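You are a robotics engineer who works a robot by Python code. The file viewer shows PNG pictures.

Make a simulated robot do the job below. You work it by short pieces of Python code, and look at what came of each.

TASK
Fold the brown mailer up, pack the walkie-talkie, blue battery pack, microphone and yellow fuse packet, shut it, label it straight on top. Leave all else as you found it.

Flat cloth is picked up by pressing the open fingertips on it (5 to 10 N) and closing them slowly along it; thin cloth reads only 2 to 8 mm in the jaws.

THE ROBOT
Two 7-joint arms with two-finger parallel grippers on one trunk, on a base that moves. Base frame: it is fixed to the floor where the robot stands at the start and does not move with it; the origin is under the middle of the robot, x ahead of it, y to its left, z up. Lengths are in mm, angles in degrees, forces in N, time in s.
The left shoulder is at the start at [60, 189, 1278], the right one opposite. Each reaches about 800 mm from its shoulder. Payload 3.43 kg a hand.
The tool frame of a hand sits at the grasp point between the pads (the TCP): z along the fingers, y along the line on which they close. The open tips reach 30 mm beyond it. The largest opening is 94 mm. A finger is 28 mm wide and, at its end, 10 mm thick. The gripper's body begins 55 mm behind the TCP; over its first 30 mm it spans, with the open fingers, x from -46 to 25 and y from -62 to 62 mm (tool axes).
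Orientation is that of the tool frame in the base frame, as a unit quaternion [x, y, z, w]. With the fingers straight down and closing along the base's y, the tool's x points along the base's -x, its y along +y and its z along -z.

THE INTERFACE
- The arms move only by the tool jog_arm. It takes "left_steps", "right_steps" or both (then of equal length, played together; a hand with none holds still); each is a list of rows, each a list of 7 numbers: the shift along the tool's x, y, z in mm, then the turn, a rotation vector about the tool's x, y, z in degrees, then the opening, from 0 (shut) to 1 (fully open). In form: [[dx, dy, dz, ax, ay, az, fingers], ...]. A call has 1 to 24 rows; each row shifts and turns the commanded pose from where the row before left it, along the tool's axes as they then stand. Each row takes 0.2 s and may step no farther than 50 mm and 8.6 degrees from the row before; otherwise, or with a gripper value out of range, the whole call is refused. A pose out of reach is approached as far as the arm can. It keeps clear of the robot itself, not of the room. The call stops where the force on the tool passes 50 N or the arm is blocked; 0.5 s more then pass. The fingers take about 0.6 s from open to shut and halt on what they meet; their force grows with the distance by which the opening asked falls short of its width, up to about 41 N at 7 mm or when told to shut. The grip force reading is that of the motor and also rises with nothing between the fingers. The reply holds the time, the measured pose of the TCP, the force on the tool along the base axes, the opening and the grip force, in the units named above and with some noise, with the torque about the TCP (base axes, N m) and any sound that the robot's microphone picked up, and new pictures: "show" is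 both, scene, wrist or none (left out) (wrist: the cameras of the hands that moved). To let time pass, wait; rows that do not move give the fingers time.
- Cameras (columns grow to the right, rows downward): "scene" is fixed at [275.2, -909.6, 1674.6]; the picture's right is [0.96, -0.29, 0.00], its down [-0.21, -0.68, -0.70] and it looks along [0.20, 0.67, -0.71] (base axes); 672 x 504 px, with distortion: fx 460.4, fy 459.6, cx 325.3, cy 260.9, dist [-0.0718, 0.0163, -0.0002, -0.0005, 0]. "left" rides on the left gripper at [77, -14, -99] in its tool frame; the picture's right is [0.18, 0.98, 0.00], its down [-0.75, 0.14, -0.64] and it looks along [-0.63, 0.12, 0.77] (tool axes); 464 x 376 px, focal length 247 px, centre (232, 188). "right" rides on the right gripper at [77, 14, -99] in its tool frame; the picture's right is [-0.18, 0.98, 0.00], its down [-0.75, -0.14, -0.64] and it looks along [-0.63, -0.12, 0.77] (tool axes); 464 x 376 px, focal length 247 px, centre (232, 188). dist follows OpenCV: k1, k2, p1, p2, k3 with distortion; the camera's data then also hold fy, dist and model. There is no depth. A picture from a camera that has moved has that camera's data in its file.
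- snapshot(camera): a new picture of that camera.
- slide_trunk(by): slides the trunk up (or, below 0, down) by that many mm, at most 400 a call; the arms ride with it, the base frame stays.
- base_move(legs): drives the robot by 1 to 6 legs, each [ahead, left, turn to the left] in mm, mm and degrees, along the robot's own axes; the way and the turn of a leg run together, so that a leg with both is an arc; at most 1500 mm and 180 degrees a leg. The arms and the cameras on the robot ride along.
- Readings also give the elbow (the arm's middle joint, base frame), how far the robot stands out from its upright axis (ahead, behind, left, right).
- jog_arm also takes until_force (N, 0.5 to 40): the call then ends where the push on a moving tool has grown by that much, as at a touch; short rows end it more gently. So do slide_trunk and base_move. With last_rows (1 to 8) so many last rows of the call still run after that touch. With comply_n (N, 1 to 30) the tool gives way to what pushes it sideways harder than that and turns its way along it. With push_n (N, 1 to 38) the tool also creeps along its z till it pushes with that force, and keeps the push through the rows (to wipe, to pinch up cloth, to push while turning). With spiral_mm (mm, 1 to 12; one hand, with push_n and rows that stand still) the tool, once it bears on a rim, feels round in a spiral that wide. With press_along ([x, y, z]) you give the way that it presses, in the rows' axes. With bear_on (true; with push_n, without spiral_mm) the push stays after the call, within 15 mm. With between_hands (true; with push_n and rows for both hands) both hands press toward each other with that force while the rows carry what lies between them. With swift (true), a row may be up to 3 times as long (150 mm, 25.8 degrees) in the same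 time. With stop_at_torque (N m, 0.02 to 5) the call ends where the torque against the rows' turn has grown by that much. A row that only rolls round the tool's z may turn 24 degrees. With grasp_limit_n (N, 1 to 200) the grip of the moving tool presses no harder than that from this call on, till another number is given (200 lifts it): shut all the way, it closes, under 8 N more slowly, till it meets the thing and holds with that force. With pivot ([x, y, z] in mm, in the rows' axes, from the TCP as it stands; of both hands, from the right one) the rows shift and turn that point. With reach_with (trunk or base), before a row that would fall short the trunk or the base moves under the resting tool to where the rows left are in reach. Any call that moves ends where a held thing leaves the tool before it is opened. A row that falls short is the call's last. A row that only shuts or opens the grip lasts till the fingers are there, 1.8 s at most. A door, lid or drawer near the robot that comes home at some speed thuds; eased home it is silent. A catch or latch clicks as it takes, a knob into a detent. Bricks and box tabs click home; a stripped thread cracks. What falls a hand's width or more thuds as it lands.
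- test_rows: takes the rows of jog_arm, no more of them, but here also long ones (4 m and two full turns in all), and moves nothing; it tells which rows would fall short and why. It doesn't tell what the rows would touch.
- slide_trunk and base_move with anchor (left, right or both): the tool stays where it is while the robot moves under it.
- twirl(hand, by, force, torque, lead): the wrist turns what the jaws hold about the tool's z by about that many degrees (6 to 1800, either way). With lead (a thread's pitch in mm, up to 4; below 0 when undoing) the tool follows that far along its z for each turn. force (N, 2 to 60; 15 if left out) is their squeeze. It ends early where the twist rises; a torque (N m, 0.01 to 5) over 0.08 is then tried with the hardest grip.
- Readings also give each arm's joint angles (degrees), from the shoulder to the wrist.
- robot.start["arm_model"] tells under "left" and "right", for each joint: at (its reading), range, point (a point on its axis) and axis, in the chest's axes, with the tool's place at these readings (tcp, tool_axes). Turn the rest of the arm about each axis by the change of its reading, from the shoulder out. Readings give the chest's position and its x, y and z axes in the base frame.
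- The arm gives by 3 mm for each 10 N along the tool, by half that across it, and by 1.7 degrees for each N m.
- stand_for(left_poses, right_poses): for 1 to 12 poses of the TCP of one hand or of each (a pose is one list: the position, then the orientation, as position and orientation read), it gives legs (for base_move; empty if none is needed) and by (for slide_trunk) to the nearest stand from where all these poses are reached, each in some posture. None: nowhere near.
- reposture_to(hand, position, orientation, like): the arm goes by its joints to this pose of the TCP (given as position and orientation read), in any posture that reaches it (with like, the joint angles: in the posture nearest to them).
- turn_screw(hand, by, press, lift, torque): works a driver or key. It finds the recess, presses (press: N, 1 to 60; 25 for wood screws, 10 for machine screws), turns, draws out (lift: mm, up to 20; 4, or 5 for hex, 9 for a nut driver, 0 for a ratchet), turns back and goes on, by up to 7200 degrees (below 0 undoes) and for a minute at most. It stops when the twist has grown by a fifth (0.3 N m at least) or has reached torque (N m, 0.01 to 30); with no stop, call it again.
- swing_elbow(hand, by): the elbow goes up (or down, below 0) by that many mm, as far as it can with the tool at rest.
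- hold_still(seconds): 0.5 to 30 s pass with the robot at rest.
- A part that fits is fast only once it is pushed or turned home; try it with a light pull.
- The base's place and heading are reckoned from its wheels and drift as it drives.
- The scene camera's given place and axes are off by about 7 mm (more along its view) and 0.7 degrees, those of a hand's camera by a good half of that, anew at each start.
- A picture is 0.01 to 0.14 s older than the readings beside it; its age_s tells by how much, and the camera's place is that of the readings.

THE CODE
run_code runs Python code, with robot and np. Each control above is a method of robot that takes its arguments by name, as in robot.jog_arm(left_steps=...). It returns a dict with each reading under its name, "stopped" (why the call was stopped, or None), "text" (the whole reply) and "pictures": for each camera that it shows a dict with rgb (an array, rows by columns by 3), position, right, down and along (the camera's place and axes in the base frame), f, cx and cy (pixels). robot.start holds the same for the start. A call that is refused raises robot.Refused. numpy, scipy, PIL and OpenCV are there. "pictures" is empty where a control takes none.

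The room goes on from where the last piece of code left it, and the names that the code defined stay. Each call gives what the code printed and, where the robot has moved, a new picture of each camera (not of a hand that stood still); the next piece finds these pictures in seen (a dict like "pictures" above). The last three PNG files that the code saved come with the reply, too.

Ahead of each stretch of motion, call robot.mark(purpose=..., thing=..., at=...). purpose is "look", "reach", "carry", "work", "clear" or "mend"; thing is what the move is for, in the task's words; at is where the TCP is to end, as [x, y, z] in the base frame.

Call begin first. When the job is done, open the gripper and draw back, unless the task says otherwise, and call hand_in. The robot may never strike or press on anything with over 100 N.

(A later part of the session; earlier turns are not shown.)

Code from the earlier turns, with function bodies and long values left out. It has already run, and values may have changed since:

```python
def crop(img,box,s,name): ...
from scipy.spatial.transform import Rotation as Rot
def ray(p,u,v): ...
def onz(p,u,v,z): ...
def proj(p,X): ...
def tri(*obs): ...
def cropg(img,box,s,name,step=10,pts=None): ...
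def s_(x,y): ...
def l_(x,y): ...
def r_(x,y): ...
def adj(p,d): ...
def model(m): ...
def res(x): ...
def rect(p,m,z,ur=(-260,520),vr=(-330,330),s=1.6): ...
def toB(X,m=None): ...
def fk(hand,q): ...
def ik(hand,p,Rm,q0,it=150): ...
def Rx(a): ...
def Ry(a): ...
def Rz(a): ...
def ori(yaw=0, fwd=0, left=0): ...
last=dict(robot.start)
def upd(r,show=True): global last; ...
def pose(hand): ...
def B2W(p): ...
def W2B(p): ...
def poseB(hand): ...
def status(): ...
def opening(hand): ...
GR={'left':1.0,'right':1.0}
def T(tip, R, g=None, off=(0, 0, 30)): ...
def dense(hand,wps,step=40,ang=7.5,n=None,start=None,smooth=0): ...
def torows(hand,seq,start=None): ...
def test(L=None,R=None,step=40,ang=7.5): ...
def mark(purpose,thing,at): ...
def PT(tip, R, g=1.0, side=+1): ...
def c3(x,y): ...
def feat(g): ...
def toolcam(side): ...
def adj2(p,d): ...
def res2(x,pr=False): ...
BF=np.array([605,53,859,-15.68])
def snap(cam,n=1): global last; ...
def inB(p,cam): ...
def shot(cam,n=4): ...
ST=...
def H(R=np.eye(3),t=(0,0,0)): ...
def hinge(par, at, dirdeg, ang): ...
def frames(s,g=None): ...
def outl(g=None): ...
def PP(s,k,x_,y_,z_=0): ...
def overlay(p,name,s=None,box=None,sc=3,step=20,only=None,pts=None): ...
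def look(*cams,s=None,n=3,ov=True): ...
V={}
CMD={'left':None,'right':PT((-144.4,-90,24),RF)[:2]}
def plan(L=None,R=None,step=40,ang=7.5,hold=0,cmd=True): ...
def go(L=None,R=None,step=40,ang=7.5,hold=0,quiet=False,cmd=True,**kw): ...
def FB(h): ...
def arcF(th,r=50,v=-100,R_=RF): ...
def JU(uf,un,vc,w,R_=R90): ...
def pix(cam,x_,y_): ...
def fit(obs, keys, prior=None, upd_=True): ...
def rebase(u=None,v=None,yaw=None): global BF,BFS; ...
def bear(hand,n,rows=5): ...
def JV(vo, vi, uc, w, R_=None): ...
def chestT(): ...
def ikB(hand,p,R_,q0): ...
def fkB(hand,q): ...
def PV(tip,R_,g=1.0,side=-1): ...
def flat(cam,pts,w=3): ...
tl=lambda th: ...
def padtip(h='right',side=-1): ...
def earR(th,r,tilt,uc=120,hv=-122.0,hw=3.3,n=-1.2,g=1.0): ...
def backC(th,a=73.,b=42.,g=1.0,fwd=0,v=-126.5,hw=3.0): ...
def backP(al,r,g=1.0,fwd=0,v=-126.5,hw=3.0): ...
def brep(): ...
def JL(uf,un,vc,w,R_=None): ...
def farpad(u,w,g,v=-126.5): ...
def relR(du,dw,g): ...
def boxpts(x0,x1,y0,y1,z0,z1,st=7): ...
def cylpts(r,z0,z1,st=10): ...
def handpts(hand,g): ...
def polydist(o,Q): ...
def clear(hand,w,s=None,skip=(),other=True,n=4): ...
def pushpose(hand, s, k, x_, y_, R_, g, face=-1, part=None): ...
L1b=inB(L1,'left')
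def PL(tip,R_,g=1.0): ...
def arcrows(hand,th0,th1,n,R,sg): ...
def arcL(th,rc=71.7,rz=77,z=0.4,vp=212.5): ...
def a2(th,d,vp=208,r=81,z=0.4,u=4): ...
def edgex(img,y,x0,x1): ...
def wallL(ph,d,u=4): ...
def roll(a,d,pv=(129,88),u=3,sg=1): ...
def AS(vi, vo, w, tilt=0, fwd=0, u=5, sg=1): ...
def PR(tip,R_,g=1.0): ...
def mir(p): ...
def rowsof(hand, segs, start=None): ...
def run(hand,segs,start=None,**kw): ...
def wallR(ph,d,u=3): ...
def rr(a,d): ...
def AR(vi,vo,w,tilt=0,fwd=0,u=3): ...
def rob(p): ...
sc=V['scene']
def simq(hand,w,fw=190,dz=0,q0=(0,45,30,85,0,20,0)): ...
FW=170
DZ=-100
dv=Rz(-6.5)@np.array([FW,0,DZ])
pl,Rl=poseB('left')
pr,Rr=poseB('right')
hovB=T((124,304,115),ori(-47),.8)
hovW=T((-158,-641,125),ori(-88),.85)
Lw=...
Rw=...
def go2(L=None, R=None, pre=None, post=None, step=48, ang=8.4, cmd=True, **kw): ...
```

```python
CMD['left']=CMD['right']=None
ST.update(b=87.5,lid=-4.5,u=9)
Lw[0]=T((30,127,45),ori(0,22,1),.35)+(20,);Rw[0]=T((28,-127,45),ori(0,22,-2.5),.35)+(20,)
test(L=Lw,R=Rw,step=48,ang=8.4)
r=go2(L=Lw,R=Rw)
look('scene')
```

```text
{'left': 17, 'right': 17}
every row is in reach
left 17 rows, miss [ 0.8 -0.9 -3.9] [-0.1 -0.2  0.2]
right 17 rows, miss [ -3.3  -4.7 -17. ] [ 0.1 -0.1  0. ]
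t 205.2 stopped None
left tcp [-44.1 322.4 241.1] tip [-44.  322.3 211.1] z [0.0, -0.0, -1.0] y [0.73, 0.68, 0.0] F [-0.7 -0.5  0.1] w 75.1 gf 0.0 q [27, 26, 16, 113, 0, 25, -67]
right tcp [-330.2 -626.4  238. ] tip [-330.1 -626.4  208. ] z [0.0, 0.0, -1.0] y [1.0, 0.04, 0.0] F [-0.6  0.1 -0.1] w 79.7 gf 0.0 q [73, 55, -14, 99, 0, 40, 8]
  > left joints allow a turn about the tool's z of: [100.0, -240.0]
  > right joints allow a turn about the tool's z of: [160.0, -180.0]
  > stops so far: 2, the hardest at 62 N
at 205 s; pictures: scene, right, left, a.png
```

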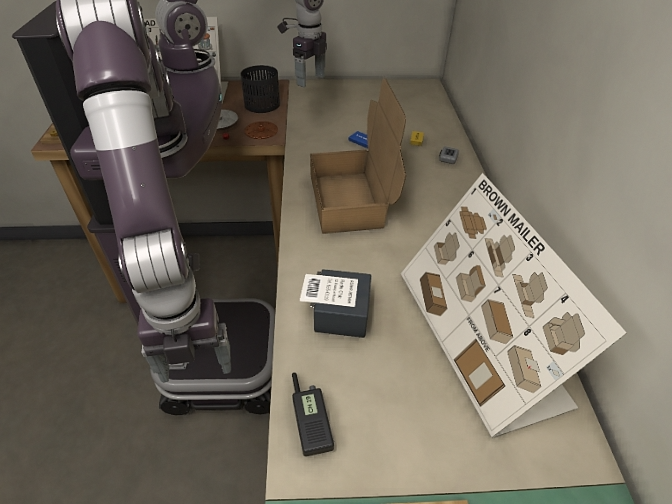

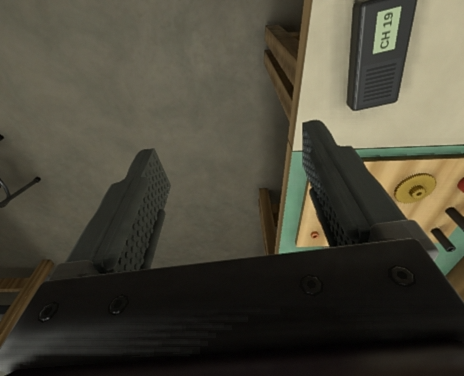

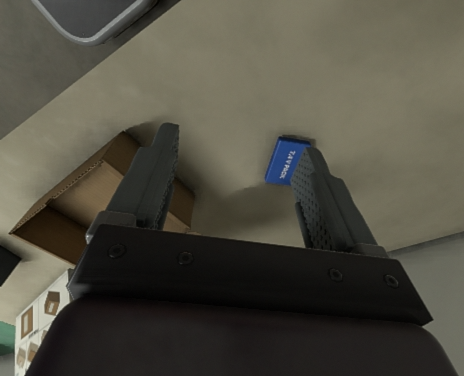

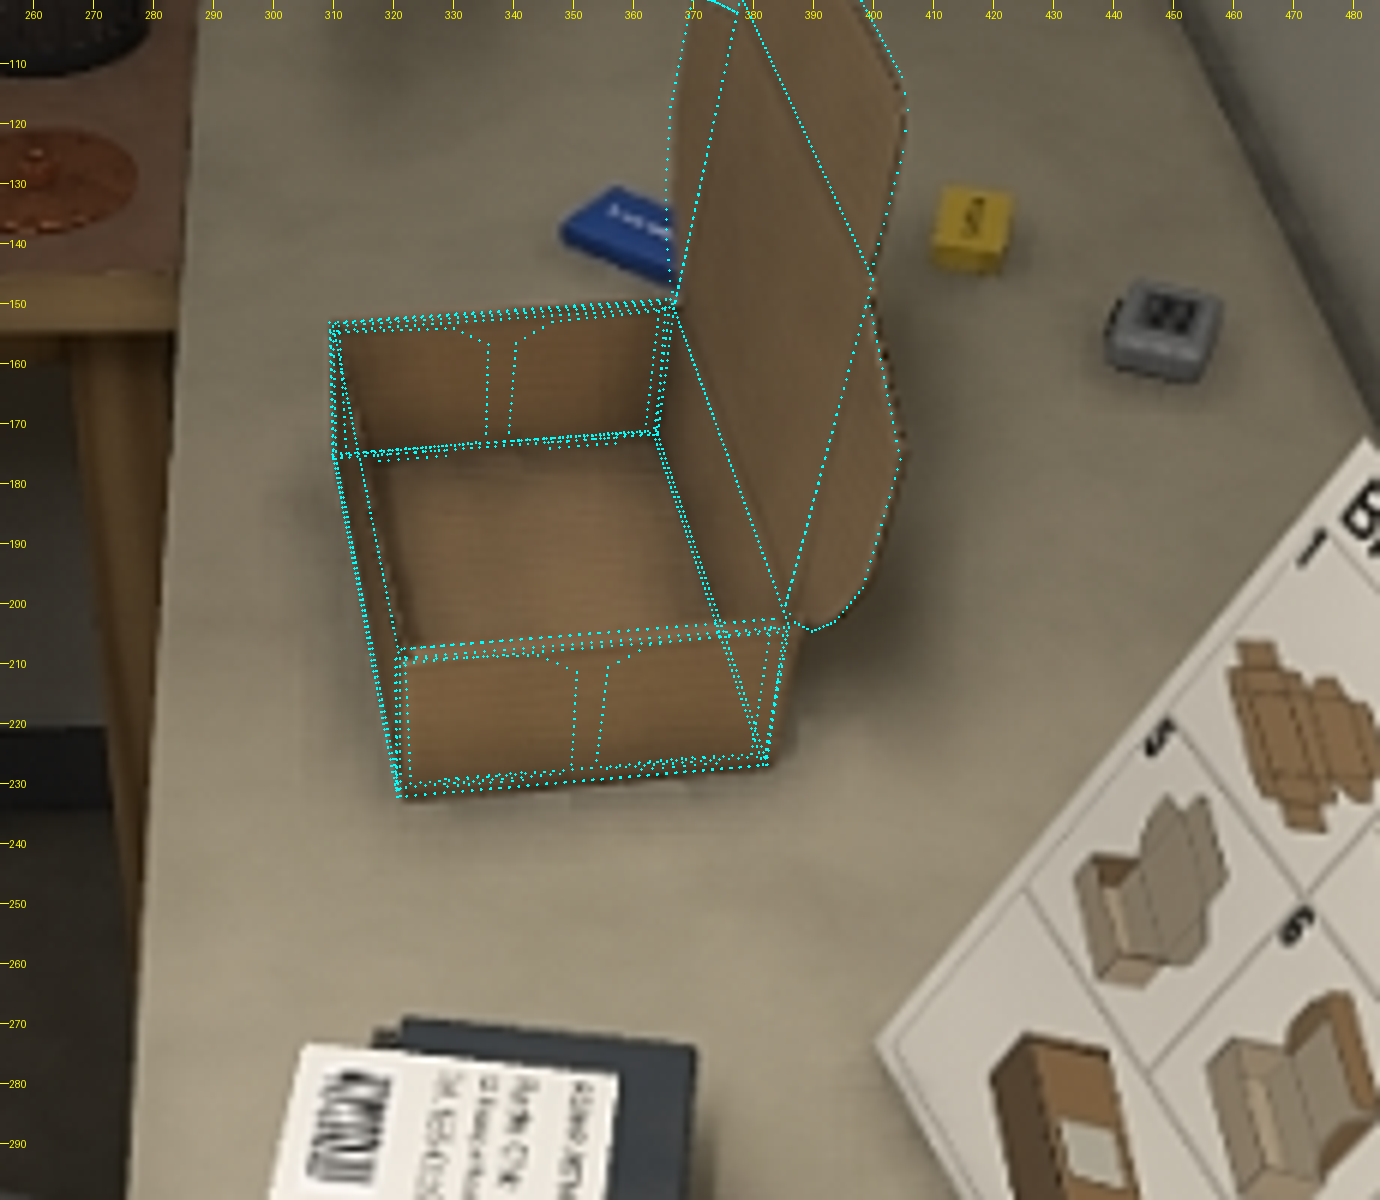

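```python
preL,preR=shot('left',4),shot('right',4)
mark('reach','walkie-talkie',hovW[0])
r=upd(robot.base_move(legs=[[FW,0,0]]))
if not r['stopped']:
    r=upd(robot.slide_trunk(by=-95))
CMD['left']=CMD['right']=None
print(last['robot x, y, heading'],last['chest position'])
look('left','right','scene',ov=False)
```

```text
t 207.2 stopped None
left tcp [119.5 305.  240.7] tip [119.6 305.1 210.7] z [0.0, 0.0, -1.0] y [0.73, 0.69, 0.0] F [ 0.7  0.3 -0.4] w 75.1 gf 0.0 q [27, 26, 16, 113, 0, 25, -67]
right tcp [-163.3 -644.2  237.8] tip [-163.3 -644.2  207.8] z [0.0, 0.0, -1.0] y [1.0, 0.04, 0.0] F [-0.1 -0.3  0.8] w 79.7 gf 0.1 q [73, 55, -14, 99, 0, 40, 8]
  > stops so far: 2, the hardest at 62 N
t 208.9 stopped None
left tcp [118.4 305.1 145.8] tip [118.5 305.1 115.8] z [0.0, 0.0, -1.0] y [0.73, 0.69, 0.0] F [ 0.2 -0.5  0.1] w 75.1 gf 0.1 q [27, 25, 17, 113, 0, 25, -67]
right tcp [-164.5 -642.3  143.9] tip [-164.4 -642.2  113.9] z [0.0, 0.0, -1.0] y [1.0, 0.04, 0.0] F [-0.4  0.1  0.2] w 79.7 gf 0.1 q [73, 55, -14, 99, 0, 40, 8]
  > stops so far: 2, the hardest at 62 N
[342.1, 111.9, -15.5] [342.2, 110.4, 1203.7]
at 209 s; pictures: scene, right, left, a.png, b.png, c.png
```

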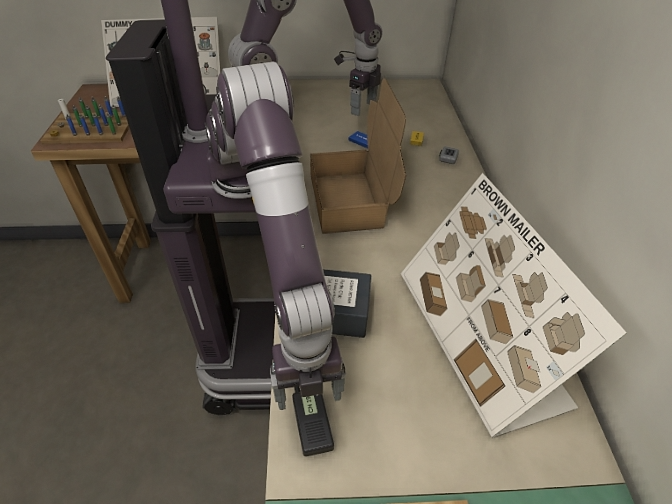

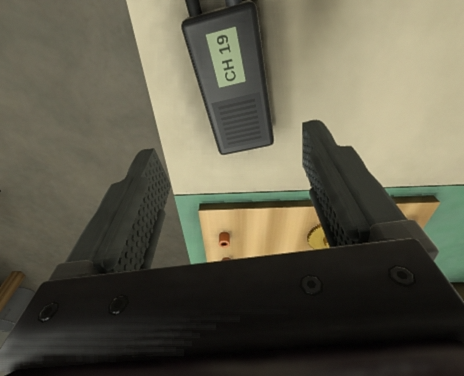

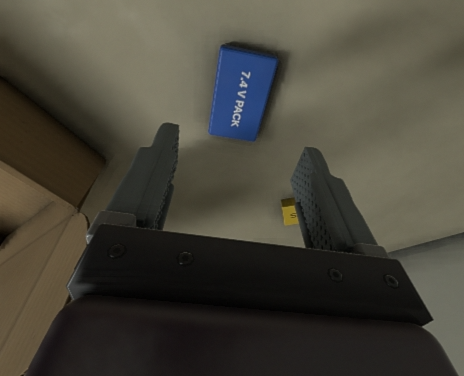

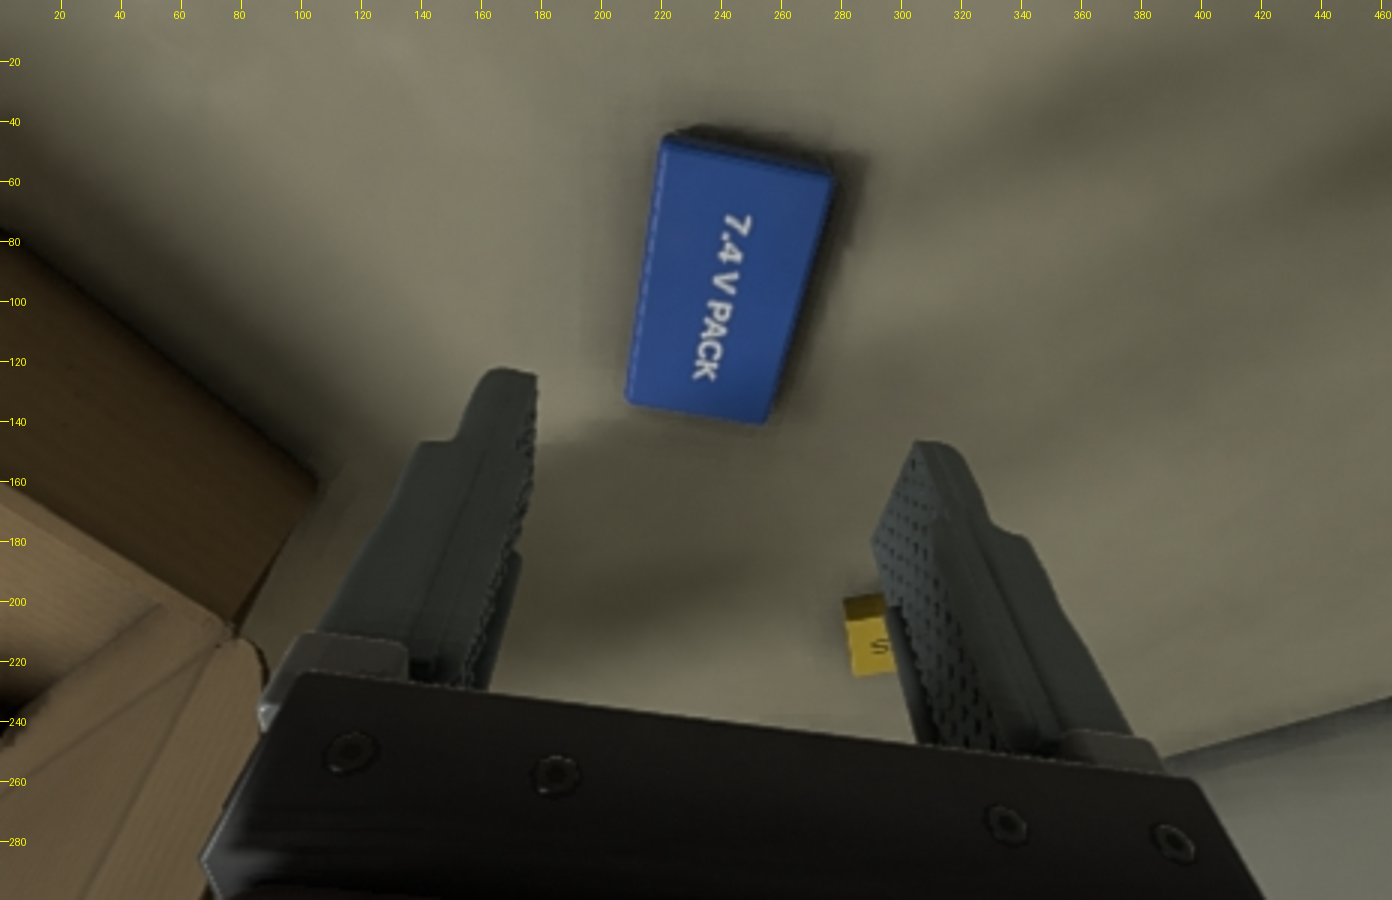

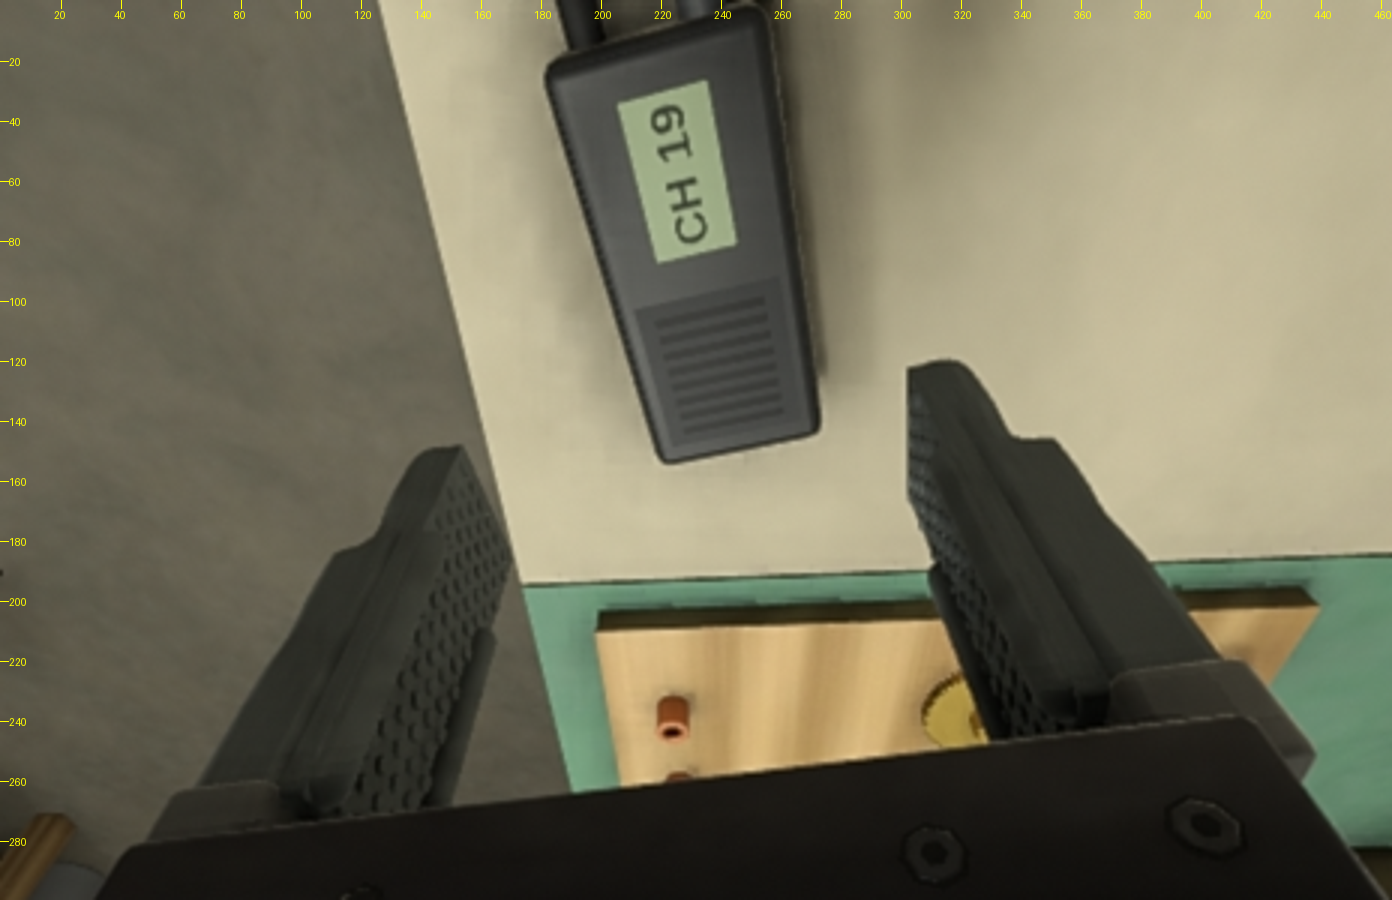

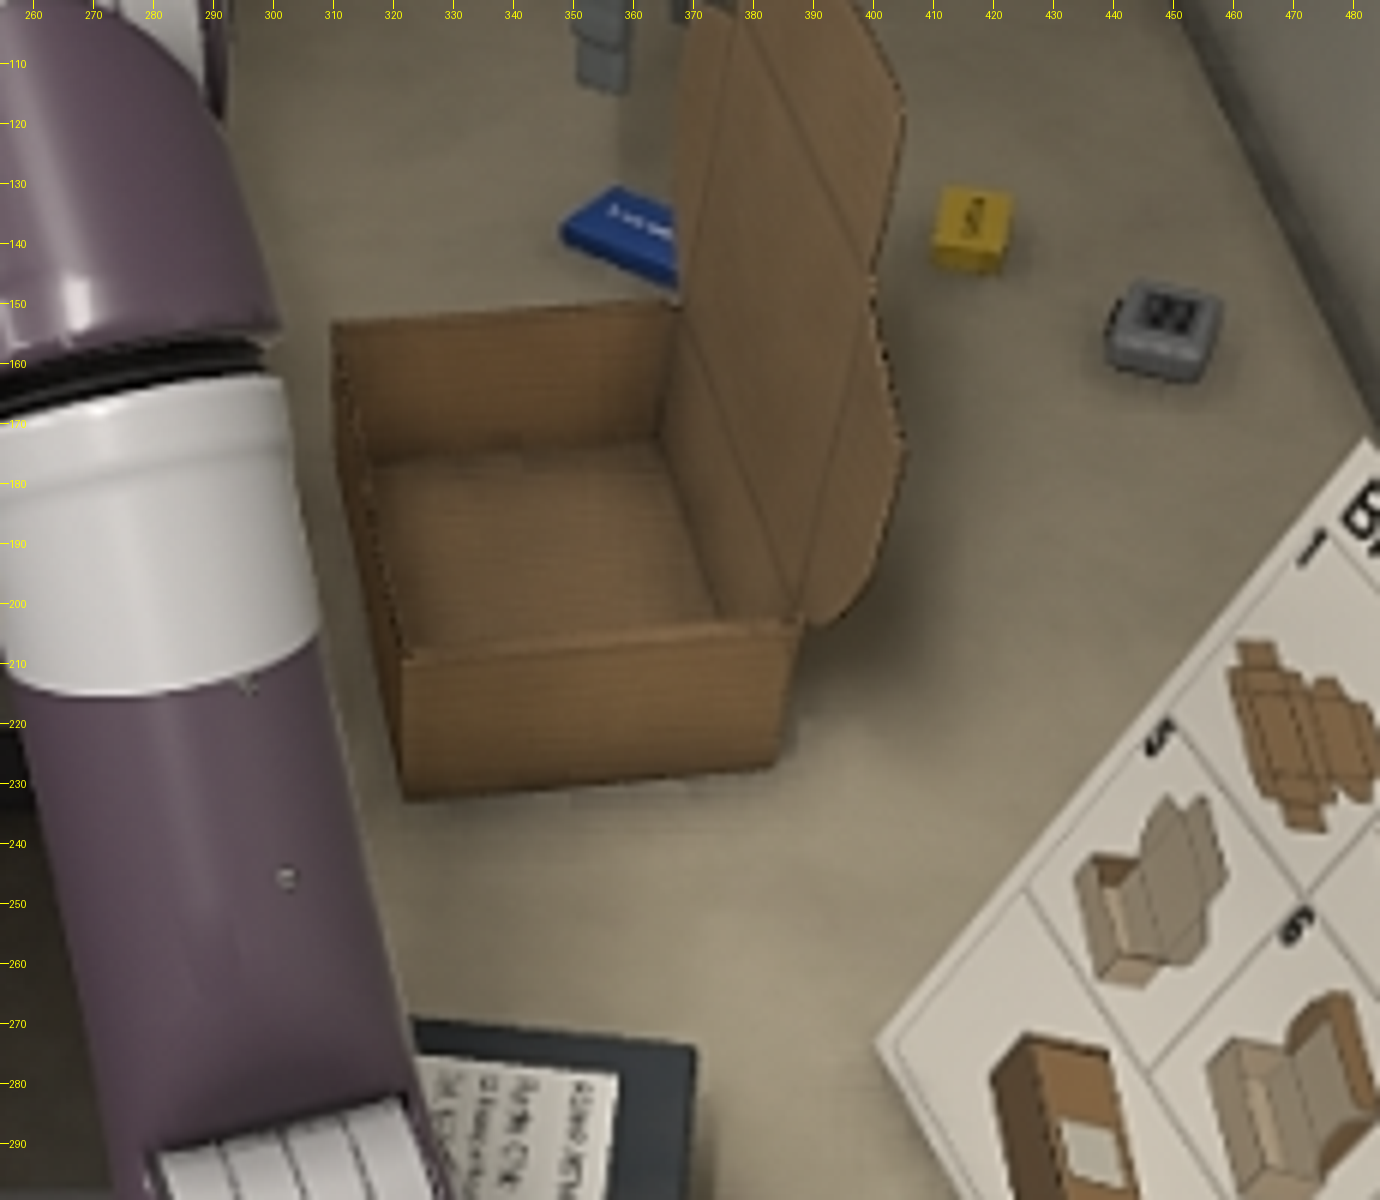

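```python
L_,R_c=V['left'],V['right']
bat=[onz(L_,*pix('left',*p),14.5) for p in ((664,138),(837,177),(768,425),(624,404))]
print('bat',np.round(bat,1),np.mean(bat,0))
print('box corner',onz(L_,*pix('left',319,483),1.3),onz(L_,*pix('left',0,228),1.3),PP(ST,'base',82,129.5,-1.5))
cropg(preR['rgb'],(330,0,440,120),8,'a.png',10);cropg(preL['rgb'],(100,110,330,200),6,'b.png',10)
for a,b in (((617,103),None),((708,80),None),((738,244),None),((657,264),None)): print('display',onz(R_c,*pix('right',*a),27.5))
for a in ((542,70),(762,8),(824,432),(663,467)): print('walkie',onz(R_c,*pix('right',*a),25))
print('bench corner',onz(R_c,*pix('right',523,584),1.3))
```

```text
bat [[ 75.7 317.2  14.5]
 [112.3 351.2  14.5]
 [168.6 292.5  14.5]
 [132.3 256.3  14.5]] [122.2 304.3  14.5]
box corner [ 93.2 130.    1.3] [-25.  130.9   1.3] [ 92.1 128.8   0. ]
display [-173.7 -594.9   27.5]
display [-151.8 -593.6   27.5]
display [-149.  -631.    27.5]
display [-171.1 -632.8   27.5]
walkie [-189.9 -586.1   25. ]
walkie [-137.9 -582.3   25. ]
walkie [-128.5 -692.4   25. ]
walkie [-181.2 -697.3   25. ]
bench corner [-251.3 -758.2    1.3]
at 209 s; pictures: a.png, b.png
```

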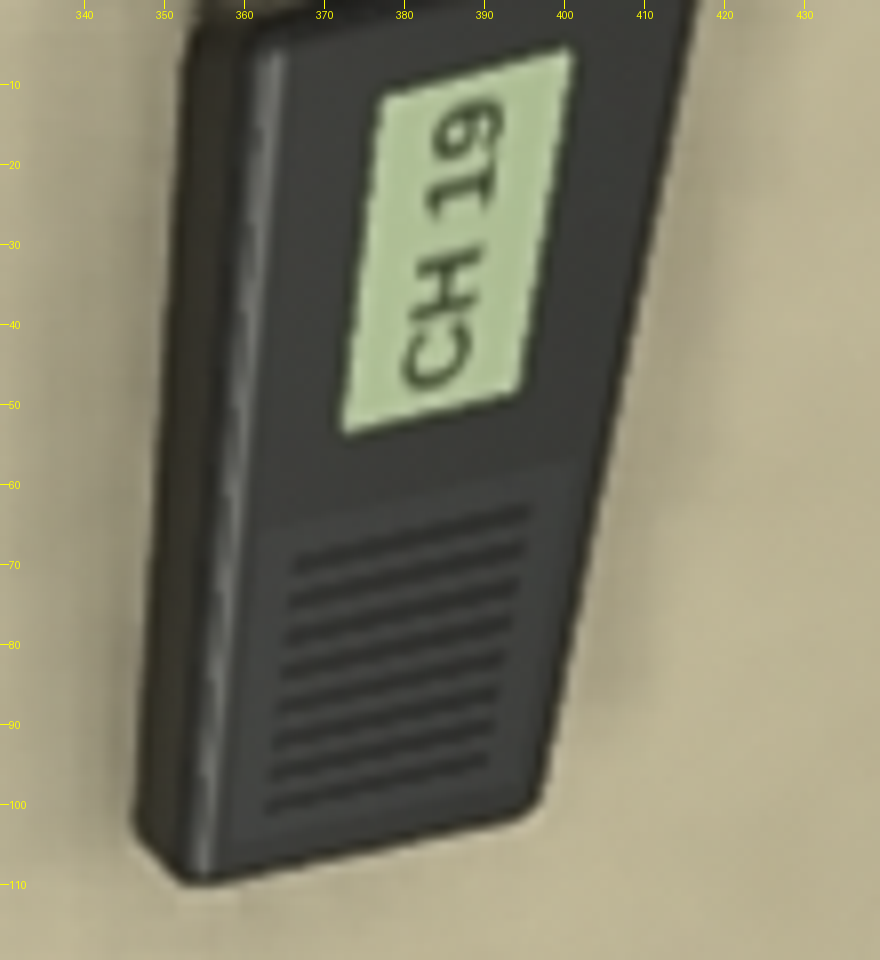

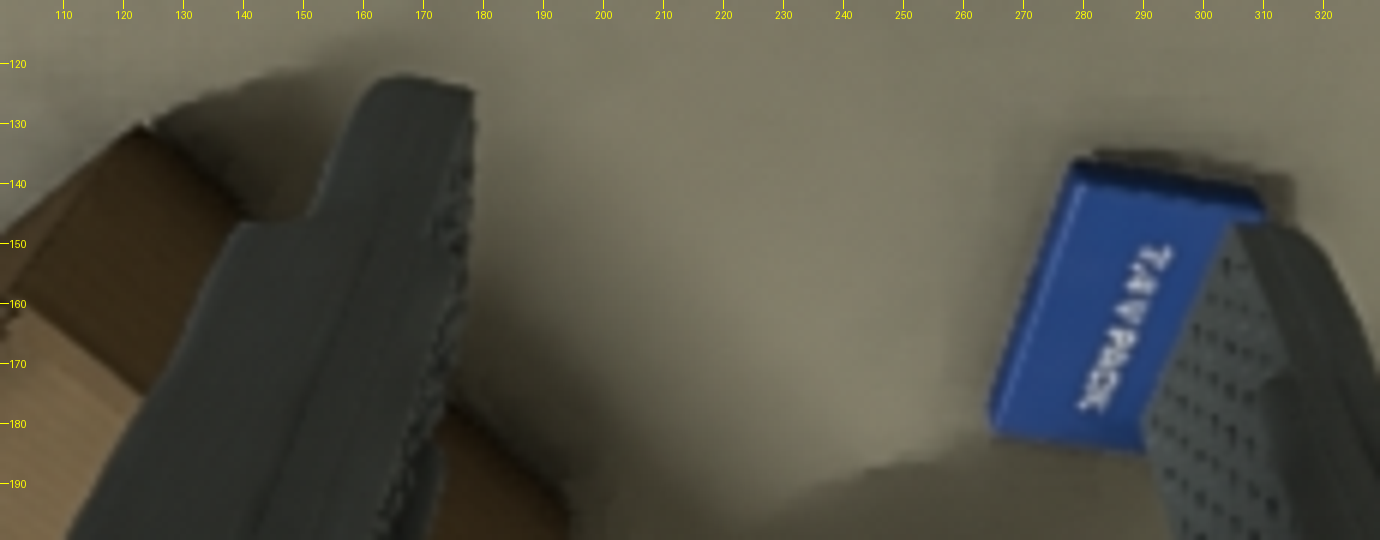

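```python
for a,b in (((617,103),(377.3,11.5)),((708,80),(401,5.3)),((738,244),(394.5,48.3)),((657,264),(372.3,53.8))): print(tri((R_c,*pix('right',*a)),(preR,*b)))
Rwk=ori(-85.4);Rbt=ori(-46.5)
gW=T((-159.6,-637,6),Rwk,.76);gB=T((122.2,304.3,4.2),Rbt,.7)
mark('reach','walkie-talkie and blue battery pack',gW[0])
r=go2(L=[T((122.2,304.3,40),Rbt,.72)+(38,),gB+(15,)],R=[T((-159.6,-637,45),Rwk,.78)+(38,),gW+(15,)],post={'left':0,'right':0},cmd=False,grasp_limit_n=22)
look('left','right',ov=False)
```

```text
(array([-174.6, -596.6,   19.4]), [0.6657509405848456, 0.6657509405848132])
(array([-151.8, -595.1,   18.9]), [0.5054433039173043, 0.5054433039173108])
(array([-148.8, -634. ,   19.9]), [0.7087762419911339, 0.7087762419909792])
(array([-171.8, -636. ,   19.6]), [0.7321632003951362, 0.7321632003950489])
left 6 rows, miss [-0.4  1.   1.3] [ 0.1  0.1 -0.1]
right 6 rows, miss [-1.  -2.4 -0.5] [ 0.  0. -0.]
t 211.5 stopped None
left tcp [121.8 305.3  35.5] tip [121.7 305.4   5.5] z [-0.0, 0.0, -1.0] y [0.73, 0.69, 0.0] F [0.6 0.6 0.2] w 51.6 gf 19.0 q [26, 42, 24, 104, 0, 11, -66]
right tcp [-160.6 -639.4   35.5] tip [-160.6 -639.4    5.5] z [0.0, 0.0, -1.0] y [1.0, 0.08, 0.0] F [-0.5  0.3 -0.6] w 55.8 gf 20.4 q [72, 67, -9, 94, 0, 28, 7]
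  > left joints allow a turn about the tool's z of: [100.0, -240.0]
  > right joints allow a turn about the tool's z of: [160.0, -180.0]
  > stops so far: 2, the hardest at 62 N
at 212 s; pictures: scene, right, left, a.png, b.png
```

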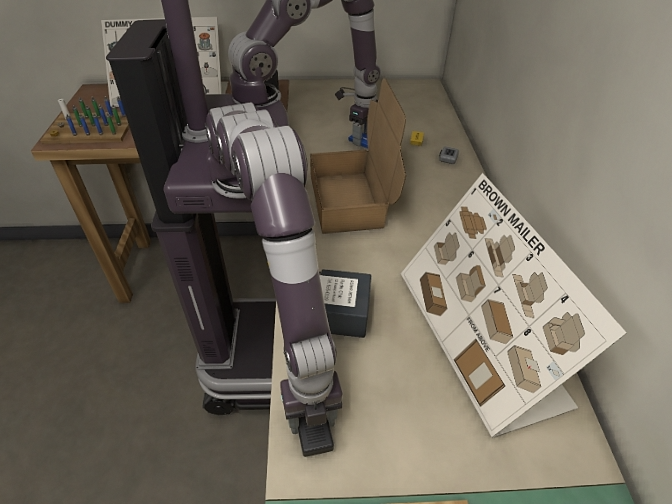

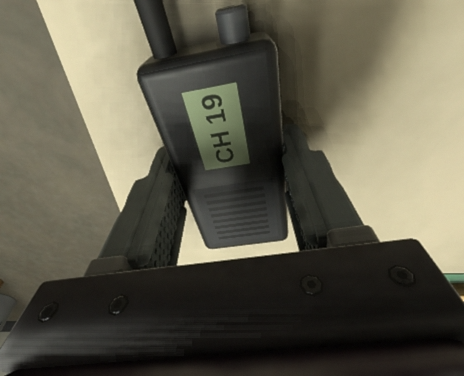

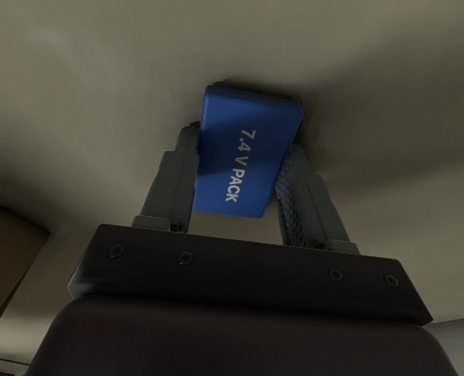

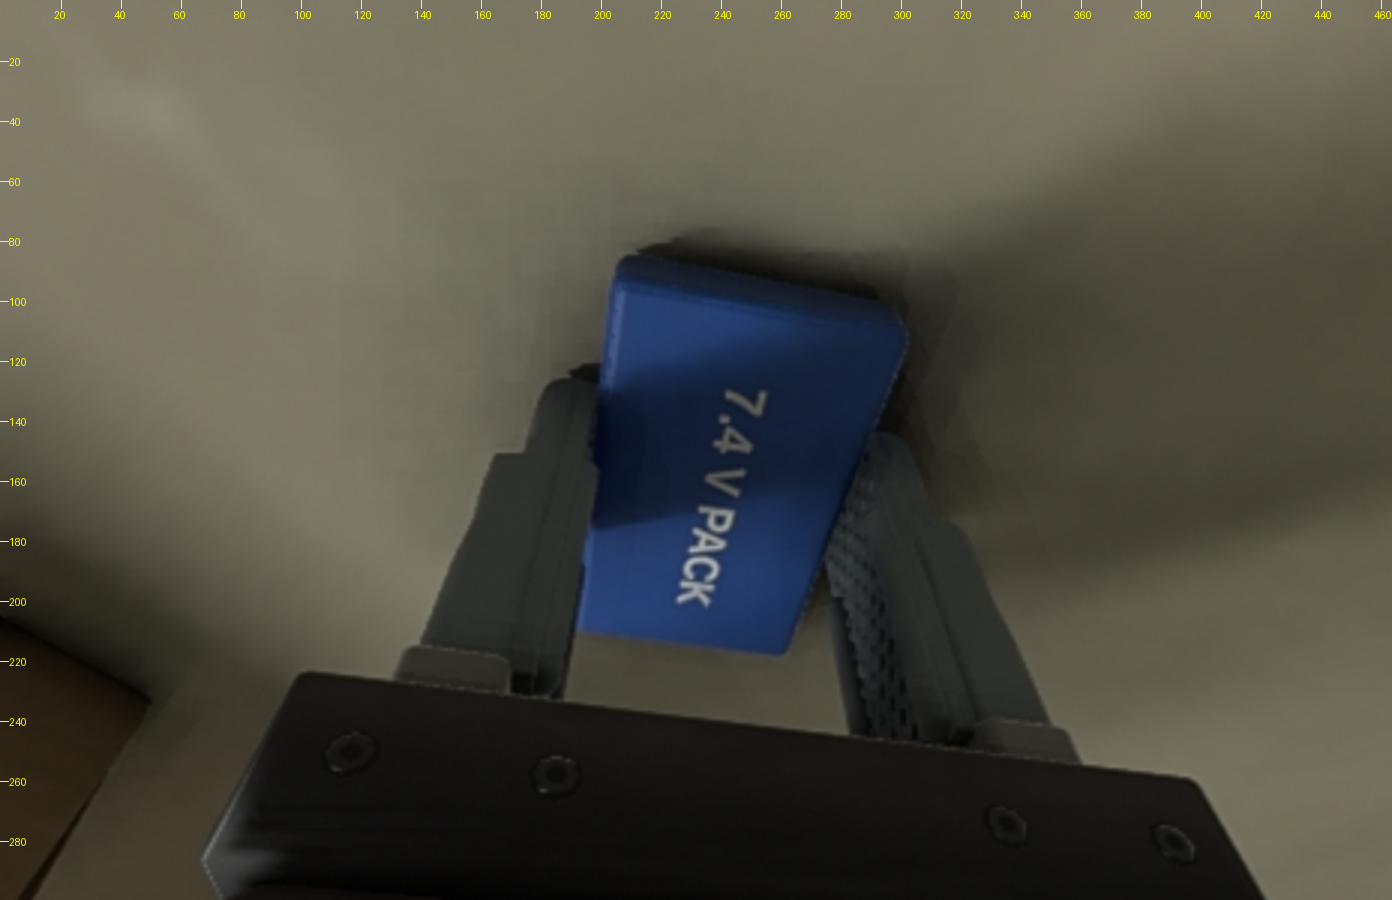

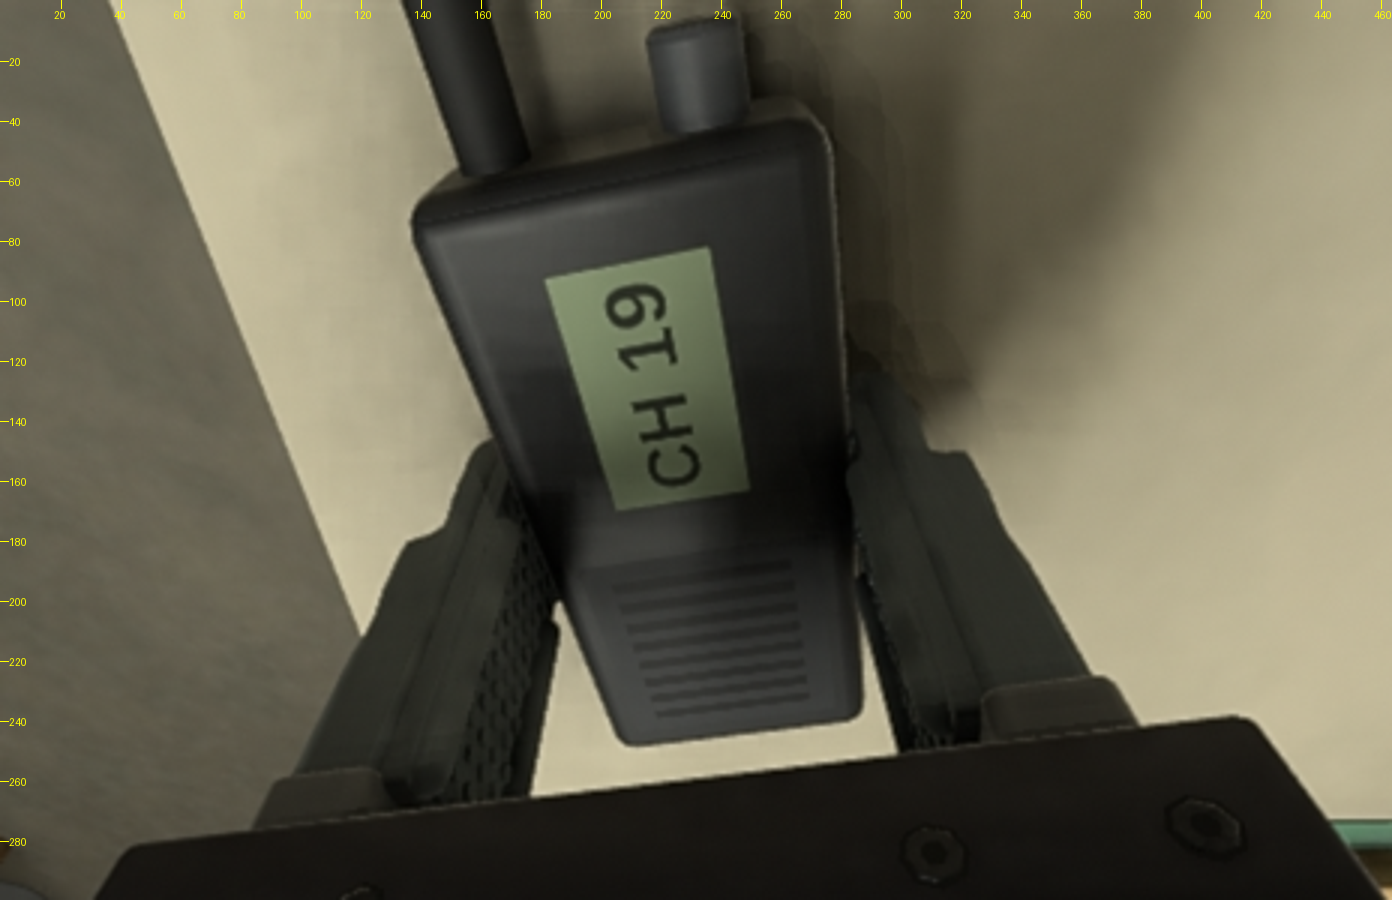

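```python
ST.update(u=10,v=.5)
Rp=ori(-90.5)
Rw=[T((-158,-632,50),Rwk,0)+(30,),T((-140,-560,112),ori(-86),0),T((-40,-150,125),Rp,0),T((-19,-40,112),Rp,0)+(40,),T((-18,-31,85),Rp,0)+(30,),T((-18,-31,22),Rp,0)+(25,),T((-18,-31,8),Rp,0)+(8,)]
Lw=[T((121,305,40),Rbt,0)+(12,),T((85,300,100),ori(-30),0)+(20,),T((30,255,118),ori(-.5),0)+(20,)]
for w in Rw[2:]: print(clear('right',(w[0],w[1],.66),other=(Lw[-1][0],Lw[-1][1],.55),n=3))
for w in Lw: print(clear('left',(w[0],w[1],.55),other=False,n=2))
test(L=Lw,R=Rw,step=49,ang=8.4)
```

```text
[(44.7, 'f+', 'pR'), (44.8, 'f-', 'pR'), (46.0, 'f+', 'sR')]
[(36.2, 'f-', 'f'), (64.4, 'body', 'lid'), (71.5, 'body', 'tk')]
[(15.8, 'f-', 'f'), (60.2, 'body', 'lid'), (69.4, 'f+', 'lid')]
[(4.8, 'f-', 'f'), (19.0, 'f+', 'base'), (19.0, 'f-', 'base')]
[(4.8, 'f-', 'f'), (5.0, 'f+', 'base'), (5.0, 'f-', 'base')]
[(40.0, 'f+', 'bench'), (40.0, 'f-', 'bench')]
[(54.8, 'body', 'dL'), (72.0, 'f-', 'dL')]
[(55.9, 'body', 'dL'), (65.4, 'f-', 'dL')]
{'left': 21, 'right': 21}
every row is in reach
at 212 s; pictures: scene
```

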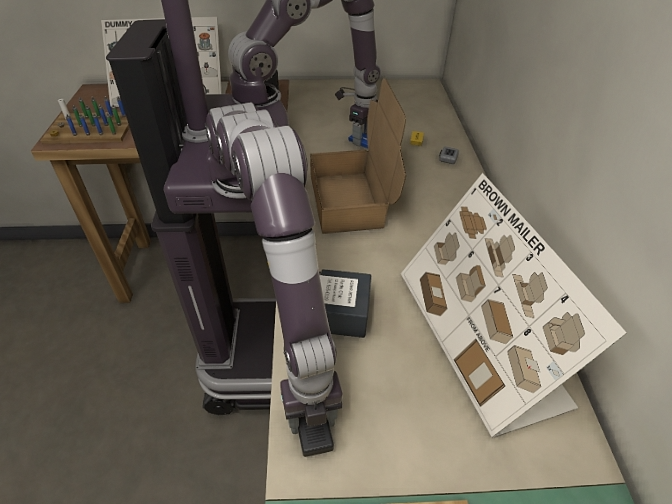

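```python
mark('carry','walkie-talkie',Rw[-1][0])
r=go2(L=Lw,R=Rw,step=49,cmd=False)
look('right','left','scene')
```

```text
left 21 rows, miss [ 0.1  0.  -1.3] [-0.2 -0.   0. ]
right 21 rows, miss [2.7 3.2 0. ] [-0.2  0.1 -0.1]
t 216.5 stopped None
left tcp [ 30.1 255.  146.7] tip [ 30.1 254.9 116.7] z [0.0, -0.0, -1.0] y [0.01, 1.0, -0.0] F [ 0.3 -0.6 -1. ] w 51.8 gf 19.2 q [23, 12, 24, 132, 1, 12, -18]
right tcp [-15.3 -27.8  38. ] tip [-15.4 -27.9   8. ] z [-0.0, -0.0, -1.0] y [1.0, -0.01, -0.0] F [ 0.3 -0.8  7.4] w 55.7 gf 20.4 q [-41, 39, 22, 120, 0, -1, 125]
  > left joints allow a turn about the tool's z of: [150.0, -190.0]
  > right joints allow a turn about the tool's z of: [210.0, -360.0]
  > stops so far: 2, the hardest at 62 N
at 217 s; pictures: scene, right, left, a.png, b.png, c.png
```

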